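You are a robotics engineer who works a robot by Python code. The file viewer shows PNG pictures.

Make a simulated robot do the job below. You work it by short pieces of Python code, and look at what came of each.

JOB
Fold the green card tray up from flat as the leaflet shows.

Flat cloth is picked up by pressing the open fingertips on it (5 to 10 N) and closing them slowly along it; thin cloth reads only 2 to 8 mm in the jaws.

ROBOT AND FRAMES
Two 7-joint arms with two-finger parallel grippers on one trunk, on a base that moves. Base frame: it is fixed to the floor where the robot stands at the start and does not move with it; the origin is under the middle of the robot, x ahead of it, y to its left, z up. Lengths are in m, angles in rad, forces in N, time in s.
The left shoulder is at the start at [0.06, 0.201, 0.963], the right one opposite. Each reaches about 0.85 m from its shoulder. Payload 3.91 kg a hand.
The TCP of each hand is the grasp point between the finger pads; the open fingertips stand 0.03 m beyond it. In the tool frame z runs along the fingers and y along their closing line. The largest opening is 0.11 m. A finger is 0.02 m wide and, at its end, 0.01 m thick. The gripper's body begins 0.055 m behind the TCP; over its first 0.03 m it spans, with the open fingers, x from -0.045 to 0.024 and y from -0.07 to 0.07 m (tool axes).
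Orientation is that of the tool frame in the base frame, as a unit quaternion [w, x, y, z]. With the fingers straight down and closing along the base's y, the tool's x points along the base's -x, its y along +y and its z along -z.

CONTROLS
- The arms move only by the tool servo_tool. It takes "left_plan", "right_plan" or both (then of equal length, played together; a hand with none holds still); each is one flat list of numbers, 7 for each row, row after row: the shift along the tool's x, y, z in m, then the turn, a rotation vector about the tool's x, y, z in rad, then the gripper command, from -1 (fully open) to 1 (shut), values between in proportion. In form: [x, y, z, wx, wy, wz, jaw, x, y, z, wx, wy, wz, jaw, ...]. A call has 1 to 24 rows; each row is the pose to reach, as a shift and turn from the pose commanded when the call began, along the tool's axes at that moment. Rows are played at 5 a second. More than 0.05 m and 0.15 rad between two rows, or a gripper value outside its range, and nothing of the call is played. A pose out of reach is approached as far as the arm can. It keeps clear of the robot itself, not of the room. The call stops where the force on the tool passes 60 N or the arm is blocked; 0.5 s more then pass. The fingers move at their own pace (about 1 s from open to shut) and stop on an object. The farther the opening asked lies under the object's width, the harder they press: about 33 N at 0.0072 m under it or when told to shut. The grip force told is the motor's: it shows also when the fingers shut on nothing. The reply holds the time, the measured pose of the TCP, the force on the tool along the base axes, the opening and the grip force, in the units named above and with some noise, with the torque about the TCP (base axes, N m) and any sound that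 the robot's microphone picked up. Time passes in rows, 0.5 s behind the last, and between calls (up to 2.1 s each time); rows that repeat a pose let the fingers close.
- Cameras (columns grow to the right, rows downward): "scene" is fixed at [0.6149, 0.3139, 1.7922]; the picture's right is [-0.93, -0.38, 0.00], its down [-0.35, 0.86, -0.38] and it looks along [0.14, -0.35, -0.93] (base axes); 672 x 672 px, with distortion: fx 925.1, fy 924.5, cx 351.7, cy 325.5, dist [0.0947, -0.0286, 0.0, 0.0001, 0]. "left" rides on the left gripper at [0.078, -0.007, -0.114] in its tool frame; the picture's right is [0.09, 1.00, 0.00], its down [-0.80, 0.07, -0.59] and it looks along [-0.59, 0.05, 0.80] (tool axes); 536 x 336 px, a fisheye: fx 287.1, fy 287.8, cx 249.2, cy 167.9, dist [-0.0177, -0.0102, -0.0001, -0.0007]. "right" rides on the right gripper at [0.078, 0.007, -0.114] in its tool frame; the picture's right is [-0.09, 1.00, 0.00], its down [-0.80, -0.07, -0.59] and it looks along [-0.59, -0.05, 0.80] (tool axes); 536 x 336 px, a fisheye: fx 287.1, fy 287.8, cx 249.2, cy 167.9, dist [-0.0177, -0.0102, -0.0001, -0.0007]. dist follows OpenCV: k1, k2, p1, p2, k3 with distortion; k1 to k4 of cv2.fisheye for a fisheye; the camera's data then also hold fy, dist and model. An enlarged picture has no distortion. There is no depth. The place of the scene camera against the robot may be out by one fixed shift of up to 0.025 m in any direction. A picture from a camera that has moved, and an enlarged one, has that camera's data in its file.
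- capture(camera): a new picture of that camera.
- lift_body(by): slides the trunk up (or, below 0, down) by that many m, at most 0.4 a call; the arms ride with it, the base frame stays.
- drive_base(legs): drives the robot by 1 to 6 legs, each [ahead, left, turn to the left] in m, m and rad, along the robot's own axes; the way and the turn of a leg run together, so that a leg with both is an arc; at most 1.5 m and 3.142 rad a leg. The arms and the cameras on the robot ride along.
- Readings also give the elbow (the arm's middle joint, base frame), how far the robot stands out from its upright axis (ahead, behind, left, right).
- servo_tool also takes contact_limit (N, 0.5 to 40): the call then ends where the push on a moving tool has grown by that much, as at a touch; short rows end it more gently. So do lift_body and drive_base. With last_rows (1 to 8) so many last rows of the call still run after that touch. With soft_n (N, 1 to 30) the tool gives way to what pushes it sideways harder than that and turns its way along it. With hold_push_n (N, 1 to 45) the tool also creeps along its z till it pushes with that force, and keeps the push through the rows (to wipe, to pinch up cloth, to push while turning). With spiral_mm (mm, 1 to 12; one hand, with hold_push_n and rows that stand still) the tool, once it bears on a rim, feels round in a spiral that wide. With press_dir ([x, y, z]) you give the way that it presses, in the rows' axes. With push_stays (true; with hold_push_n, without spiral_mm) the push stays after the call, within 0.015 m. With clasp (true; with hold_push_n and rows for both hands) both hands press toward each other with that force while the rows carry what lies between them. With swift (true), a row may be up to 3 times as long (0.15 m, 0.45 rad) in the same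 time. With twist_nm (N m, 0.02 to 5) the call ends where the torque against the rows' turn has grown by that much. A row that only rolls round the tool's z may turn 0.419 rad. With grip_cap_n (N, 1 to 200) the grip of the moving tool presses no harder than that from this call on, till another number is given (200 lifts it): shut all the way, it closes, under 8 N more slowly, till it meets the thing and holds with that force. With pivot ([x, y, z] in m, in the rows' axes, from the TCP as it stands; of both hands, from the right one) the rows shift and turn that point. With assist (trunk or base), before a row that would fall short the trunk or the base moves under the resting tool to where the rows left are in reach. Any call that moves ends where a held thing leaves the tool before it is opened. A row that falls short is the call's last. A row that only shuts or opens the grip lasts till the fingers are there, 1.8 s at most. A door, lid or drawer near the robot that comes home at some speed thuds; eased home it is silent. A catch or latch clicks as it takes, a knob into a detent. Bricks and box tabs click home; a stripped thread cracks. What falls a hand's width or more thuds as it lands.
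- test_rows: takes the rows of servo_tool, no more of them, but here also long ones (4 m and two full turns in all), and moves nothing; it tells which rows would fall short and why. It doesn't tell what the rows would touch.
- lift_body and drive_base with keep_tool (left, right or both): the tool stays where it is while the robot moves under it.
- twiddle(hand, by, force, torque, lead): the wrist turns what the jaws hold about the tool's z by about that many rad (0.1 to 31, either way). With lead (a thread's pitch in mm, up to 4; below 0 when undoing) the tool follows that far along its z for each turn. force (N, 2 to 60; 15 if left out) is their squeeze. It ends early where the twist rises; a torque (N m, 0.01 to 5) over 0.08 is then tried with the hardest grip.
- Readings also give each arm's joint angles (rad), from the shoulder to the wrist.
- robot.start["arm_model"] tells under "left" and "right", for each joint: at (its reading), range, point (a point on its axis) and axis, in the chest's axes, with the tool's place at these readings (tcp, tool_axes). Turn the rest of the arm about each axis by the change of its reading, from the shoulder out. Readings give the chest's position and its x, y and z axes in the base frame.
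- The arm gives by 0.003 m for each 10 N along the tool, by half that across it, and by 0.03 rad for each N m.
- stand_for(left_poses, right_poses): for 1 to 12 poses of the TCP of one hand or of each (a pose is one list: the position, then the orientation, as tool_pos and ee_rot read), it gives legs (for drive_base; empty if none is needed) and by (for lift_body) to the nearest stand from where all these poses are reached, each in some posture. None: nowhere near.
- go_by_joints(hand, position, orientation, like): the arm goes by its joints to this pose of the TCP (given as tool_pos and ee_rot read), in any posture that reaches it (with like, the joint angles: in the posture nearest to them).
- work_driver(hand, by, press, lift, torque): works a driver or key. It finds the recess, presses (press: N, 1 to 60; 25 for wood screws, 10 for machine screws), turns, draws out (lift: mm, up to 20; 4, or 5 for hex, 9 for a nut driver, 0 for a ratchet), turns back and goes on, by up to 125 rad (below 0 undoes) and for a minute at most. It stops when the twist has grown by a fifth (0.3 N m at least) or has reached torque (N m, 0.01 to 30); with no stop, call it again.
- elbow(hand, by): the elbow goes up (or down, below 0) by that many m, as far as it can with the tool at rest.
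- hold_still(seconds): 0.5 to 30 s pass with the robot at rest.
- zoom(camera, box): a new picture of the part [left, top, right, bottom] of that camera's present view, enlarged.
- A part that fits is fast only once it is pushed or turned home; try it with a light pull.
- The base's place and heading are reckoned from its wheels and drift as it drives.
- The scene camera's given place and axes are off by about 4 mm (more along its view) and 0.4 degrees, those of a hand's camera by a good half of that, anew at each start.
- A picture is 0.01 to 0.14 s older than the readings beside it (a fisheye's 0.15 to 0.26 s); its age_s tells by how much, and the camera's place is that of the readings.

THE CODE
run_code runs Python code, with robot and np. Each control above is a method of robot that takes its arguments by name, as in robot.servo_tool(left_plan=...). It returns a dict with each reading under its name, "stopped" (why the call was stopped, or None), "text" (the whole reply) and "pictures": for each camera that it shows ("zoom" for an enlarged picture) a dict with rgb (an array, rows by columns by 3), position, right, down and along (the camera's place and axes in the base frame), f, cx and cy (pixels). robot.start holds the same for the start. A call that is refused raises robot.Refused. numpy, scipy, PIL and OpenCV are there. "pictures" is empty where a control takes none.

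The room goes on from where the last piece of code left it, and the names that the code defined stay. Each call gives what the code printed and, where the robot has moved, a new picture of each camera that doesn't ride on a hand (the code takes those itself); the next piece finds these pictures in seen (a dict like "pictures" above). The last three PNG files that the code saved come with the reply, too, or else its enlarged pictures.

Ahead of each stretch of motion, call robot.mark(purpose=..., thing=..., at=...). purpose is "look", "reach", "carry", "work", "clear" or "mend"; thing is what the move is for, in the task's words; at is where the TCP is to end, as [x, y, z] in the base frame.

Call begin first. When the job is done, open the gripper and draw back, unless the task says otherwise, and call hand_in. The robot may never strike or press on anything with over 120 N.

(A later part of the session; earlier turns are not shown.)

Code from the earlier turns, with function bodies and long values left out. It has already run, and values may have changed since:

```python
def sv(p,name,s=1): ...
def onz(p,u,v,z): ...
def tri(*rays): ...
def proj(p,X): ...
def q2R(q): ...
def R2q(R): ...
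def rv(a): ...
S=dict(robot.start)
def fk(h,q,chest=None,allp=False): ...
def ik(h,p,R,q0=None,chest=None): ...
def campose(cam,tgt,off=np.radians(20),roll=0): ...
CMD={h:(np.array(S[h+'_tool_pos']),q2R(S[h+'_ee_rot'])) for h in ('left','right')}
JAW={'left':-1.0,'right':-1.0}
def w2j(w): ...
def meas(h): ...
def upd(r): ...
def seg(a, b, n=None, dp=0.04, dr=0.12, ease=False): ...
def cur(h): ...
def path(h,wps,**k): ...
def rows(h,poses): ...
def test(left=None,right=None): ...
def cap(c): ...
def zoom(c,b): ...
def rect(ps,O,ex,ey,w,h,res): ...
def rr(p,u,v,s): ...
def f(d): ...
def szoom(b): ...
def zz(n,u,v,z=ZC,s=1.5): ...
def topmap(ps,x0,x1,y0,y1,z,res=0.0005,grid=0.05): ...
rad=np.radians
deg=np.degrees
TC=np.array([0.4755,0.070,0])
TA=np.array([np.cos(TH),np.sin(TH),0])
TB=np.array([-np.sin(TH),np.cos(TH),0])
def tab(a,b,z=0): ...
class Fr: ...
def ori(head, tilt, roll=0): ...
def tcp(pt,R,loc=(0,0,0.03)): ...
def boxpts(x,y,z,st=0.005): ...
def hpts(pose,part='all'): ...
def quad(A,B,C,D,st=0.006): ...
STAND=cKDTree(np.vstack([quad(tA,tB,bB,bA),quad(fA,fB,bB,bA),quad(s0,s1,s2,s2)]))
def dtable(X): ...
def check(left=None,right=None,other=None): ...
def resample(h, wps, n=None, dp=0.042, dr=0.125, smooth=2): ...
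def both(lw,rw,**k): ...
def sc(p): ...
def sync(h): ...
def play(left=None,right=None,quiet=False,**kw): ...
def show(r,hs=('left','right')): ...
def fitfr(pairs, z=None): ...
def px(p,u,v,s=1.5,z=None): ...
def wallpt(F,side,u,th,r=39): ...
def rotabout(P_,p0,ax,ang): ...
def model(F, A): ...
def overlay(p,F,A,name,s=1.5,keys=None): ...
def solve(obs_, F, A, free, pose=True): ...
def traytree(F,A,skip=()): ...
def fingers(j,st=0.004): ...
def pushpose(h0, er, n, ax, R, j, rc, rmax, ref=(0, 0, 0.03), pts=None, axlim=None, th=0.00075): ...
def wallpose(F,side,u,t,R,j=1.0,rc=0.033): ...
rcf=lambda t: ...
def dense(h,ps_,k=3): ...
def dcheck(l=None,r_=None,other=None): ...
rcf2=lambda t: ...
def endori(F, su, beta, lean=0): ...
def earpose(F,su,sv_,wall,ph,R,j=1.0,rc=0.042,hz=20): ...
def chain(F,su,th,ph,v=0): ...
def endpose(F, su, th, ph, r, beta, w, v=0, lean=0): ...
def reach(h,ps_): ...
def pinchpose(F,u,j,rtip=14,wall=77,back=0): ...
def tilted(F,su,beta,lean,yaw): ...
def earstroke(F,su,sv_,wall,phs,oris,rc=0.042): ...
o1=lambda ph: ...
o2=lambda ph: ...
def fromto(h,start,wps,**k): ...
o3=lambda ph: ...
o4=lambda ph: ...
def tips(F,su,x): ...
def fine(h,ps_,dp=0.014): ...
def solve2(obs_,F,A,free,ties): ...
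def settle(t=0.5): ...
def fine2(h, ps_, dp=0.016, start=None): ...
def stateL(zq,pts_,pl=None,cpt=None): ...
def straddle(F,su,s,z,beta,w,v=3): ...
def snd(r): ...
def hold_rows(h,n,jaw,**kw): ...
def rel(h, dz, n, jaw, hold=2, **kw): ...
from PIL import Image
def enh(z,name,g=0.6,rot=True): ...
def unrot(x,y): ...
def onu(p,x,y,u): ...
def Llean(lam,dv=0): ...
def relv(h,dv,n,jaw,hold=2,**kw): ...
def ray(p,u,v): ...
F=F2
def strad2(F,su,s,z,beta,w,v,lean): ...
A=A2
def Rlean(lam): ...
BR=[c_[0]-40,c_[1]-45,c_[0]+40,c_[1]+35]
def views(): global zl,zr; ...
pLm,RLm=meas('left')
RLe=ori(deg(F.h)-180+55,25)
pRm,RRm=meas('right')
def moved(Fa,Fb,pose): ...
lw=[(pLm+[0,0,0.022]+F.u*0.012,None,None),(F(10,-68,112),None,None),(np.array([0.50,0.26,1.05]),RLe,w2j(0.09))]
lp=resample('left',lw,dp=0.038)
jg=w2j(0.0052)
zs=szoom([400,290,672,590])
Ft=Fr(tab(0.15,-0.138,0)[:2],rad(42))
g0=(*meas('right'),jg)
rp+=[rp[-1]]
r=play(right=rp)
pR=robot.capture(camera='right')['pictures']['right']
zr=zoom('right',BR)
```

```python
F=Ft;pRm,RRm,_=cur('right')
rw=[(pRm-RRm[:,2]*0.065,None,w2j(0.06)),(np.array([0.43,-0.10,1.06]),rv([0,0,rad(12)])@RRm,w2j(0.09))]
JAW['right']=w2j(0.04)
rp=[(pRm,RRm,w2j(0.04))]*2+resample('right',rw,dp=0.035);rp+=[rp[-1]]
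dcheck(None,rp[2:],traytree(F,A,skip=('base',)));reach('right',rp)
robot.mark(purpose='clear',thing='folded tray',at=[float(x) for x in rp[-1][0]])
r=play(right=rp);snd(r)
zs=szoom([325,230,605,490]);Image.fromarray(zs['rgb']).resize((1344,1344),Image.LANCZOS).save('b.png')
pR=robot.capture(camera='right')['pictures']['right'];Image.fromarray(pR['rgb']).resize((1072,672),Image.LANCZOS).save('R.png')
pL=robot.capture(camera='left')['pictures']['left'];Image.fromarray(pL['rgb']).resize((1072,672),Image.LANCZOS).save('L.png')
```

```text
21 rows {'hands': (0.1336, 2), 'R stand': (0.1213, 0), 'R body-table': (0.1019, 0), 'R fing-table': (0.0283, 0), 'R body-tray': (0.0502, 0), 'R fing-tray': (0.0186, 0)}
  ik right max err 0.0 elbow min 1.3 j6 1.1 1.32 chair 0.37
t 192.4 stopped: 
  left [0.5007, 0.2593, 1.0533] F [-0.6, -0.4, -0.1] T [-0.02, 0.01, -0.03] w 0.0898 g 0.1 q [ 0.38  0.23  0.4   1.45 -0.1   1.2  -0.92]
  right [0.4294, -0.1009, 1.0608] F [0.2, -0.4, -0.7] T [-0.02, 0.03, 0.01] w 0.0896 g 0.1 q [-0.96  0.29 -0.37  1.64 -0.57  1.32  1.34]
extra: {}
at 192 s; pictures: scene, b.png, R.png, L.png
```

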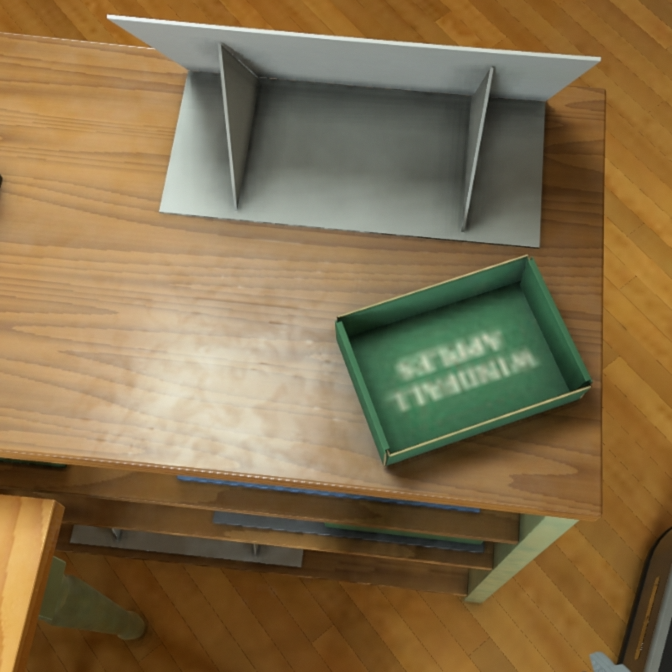

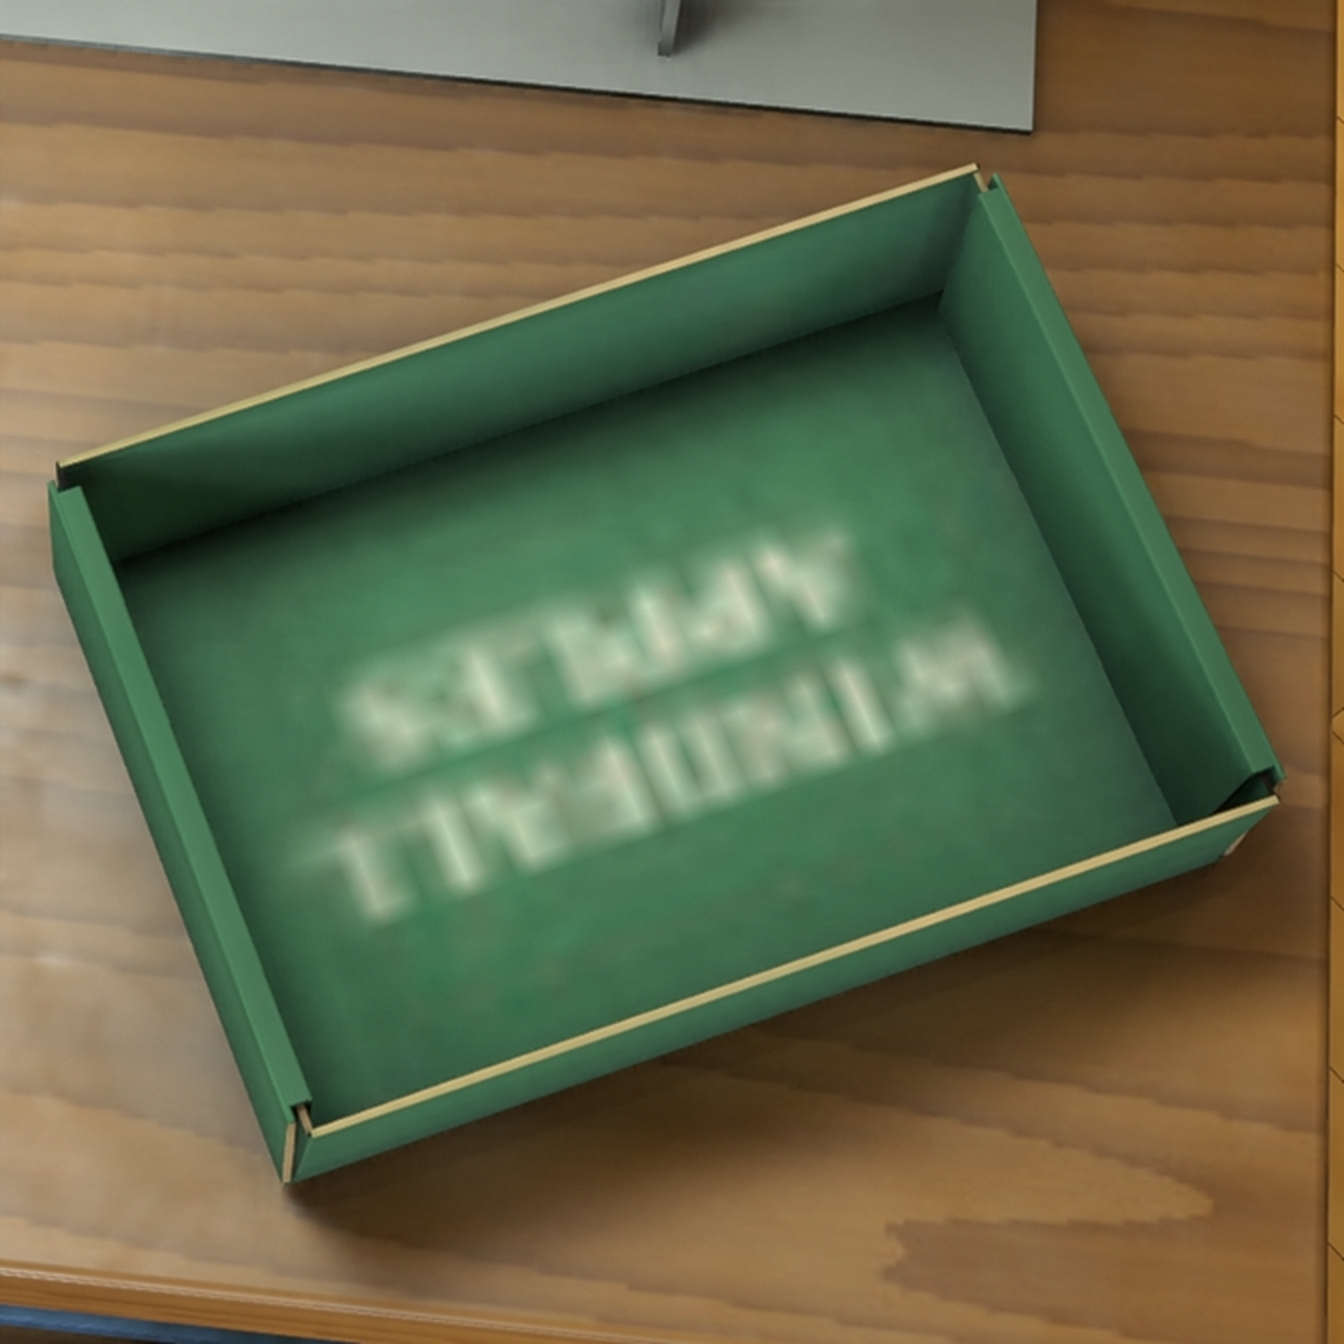

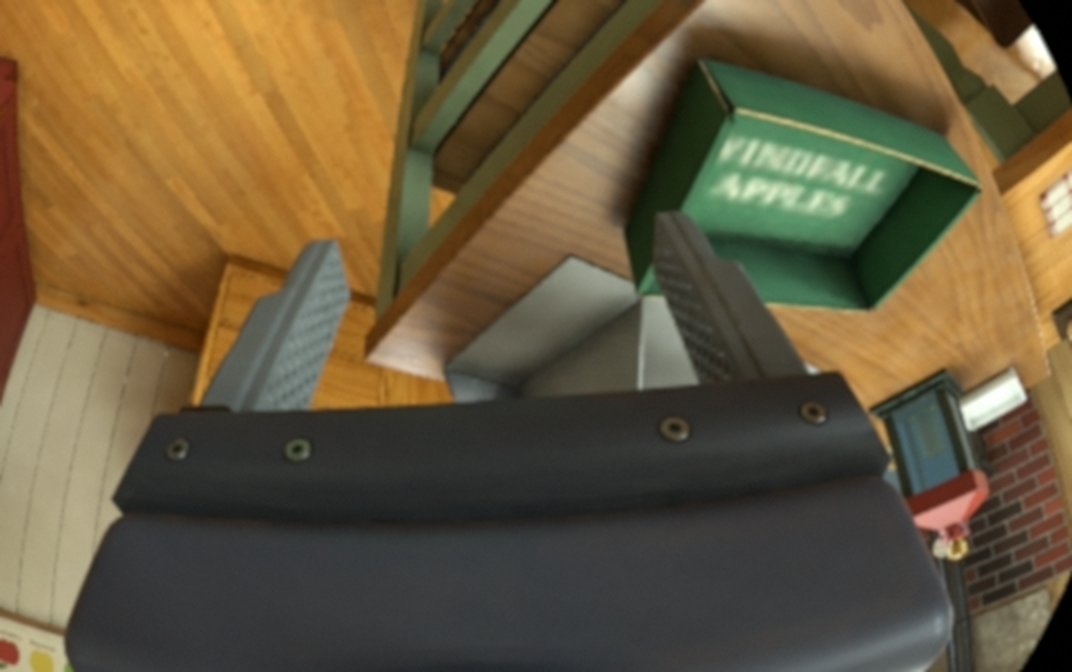

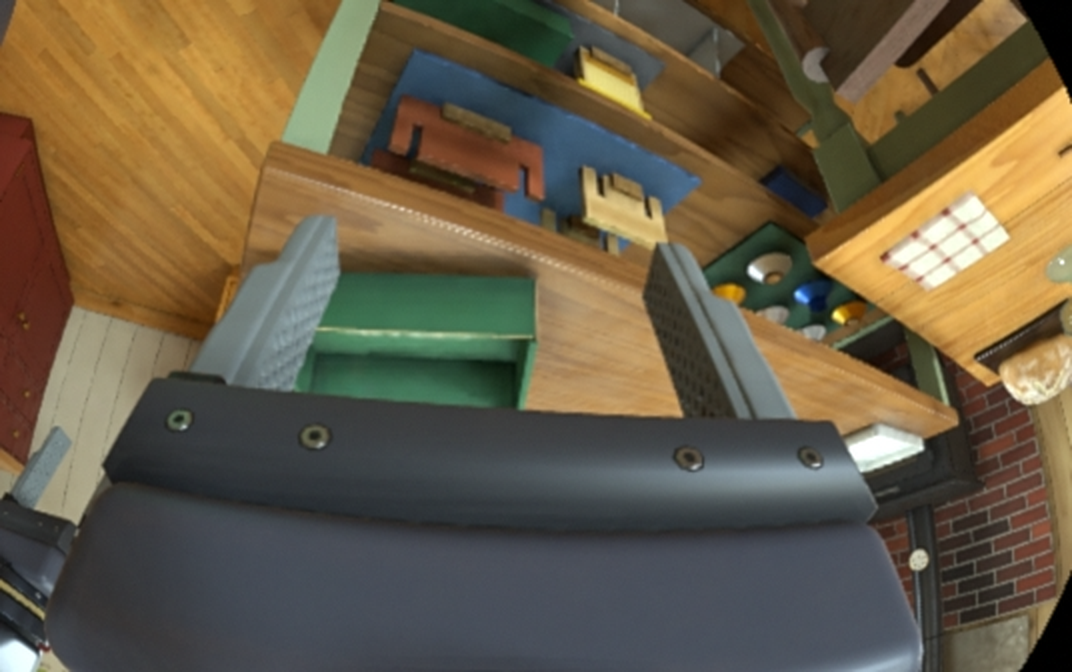

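```python
r=robot.hold_still(seconds=4);upd(r);snd(r)
zr=zoom('right',[410,70,500,160]);enh(zr,'a.png',g=0.6)
z3=szoom([490,260,610,400]);enh(z3,'b.png',g=0.6,rot=False)
now=robot.capture(camera='scene')['pictures']['scene']['rgb'];st=robot.start['pictures']['scene']['rgb']
Image.fromarray(np.hstack([st,now])).save('c.png')
ob=[(zs,60,469,2,'w-',2),(zs,974,172,2,'w-',3),(zs,310,1130,2,'w+',2),(zs,1273,796,2,'w+',3),(zs,940,292,2,'base',0),(zs,50,484,2,'n+',1),(zs,997,177,2,'n-',1),(zs,1282,776,2,'n-',2),(zs,292,1122,2,'n+',2),(zs,287,1181,2,'base',2)]
F3,A4=solve(ob,F,A,['w-','w+','n+','n-'])
```

```text
extra: {'left_mean force': [0.0, -0.06, -0.08], 'right_mean force': [0.05, 0.05, 0.03]}
c [ 0.655  -0.0207  0.8815] h 41.72 ab 0.1479 -0.1363 {'w-': 85.4, 'w+': 87.2, 'n+': 88.6, 'n-': 87.9} res [0.9 0.3 1.  0.3 3.3 0.2 0.4 0.6 0.3 1.2]
at 196 s; pictures: scene, a.png, b.png, c.png
```

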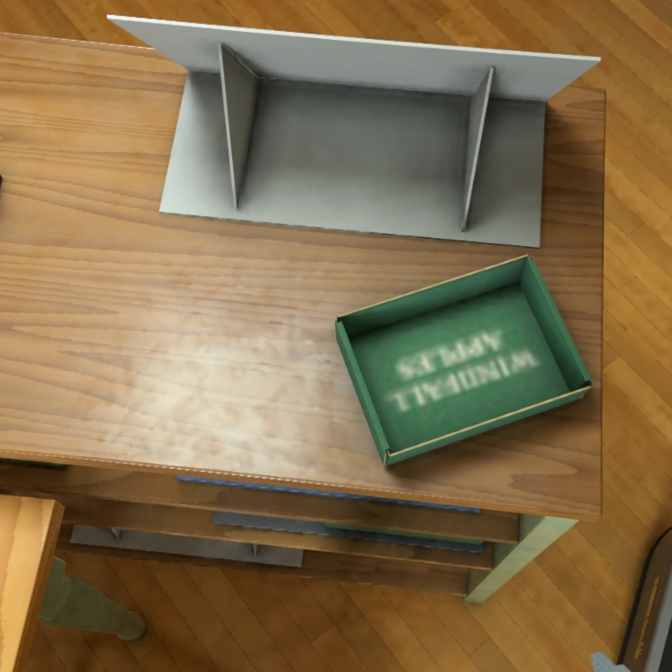

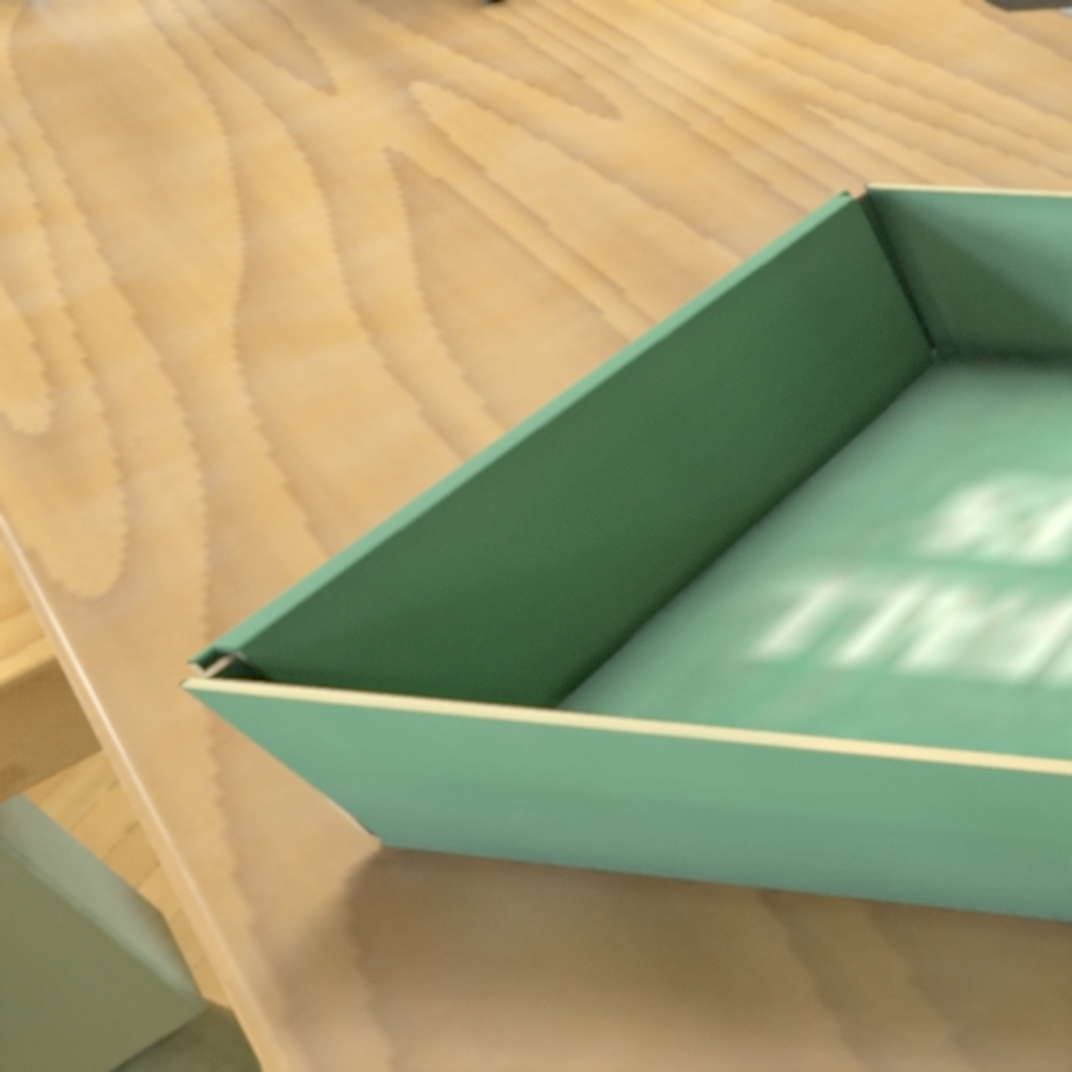

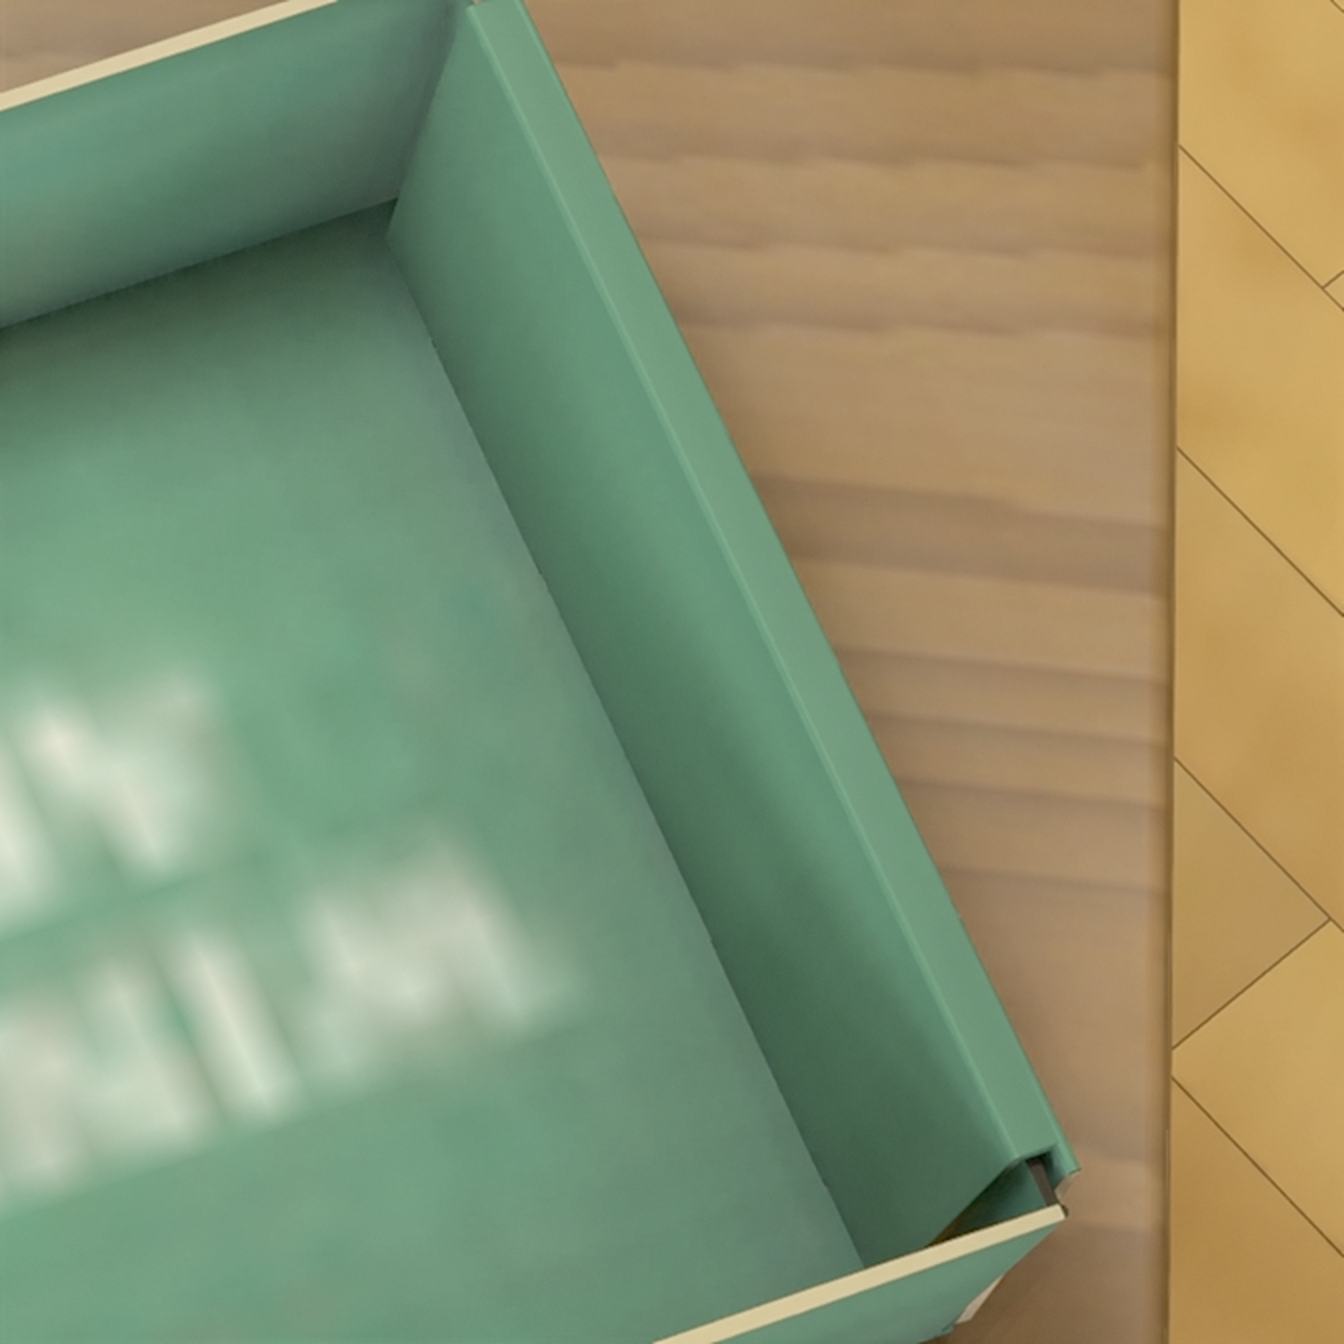

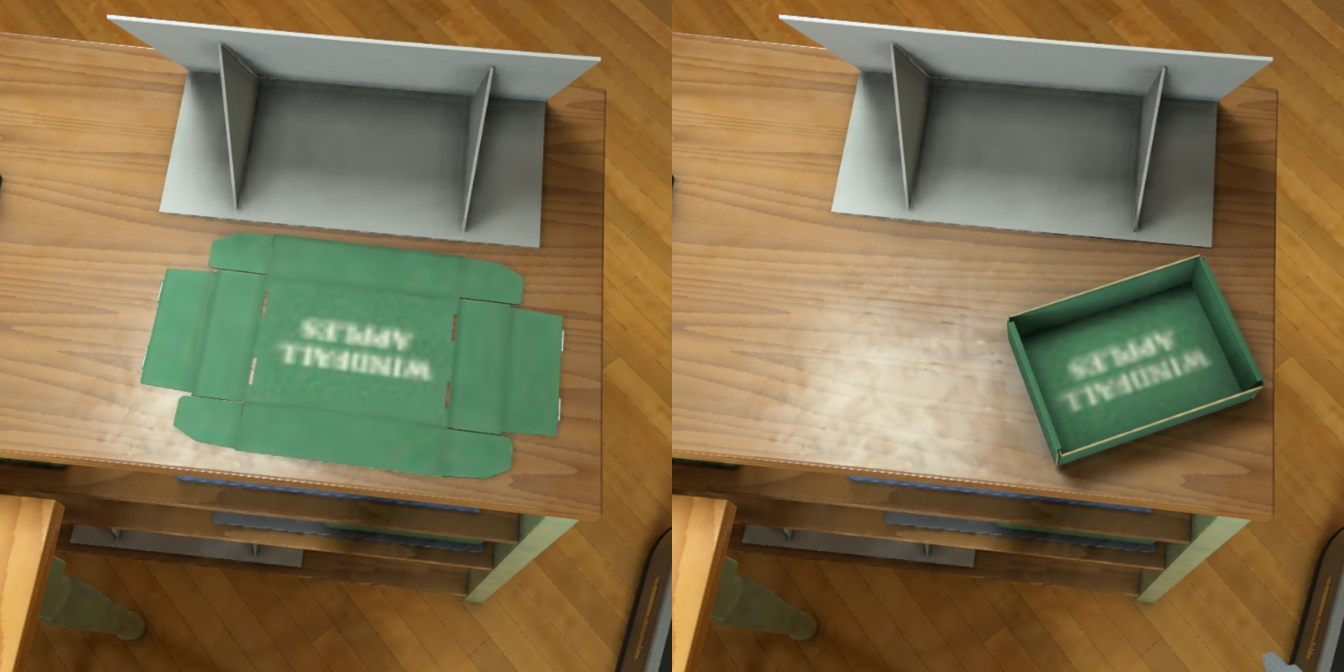

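Request:
hand_in()

```text
Handed in.
```

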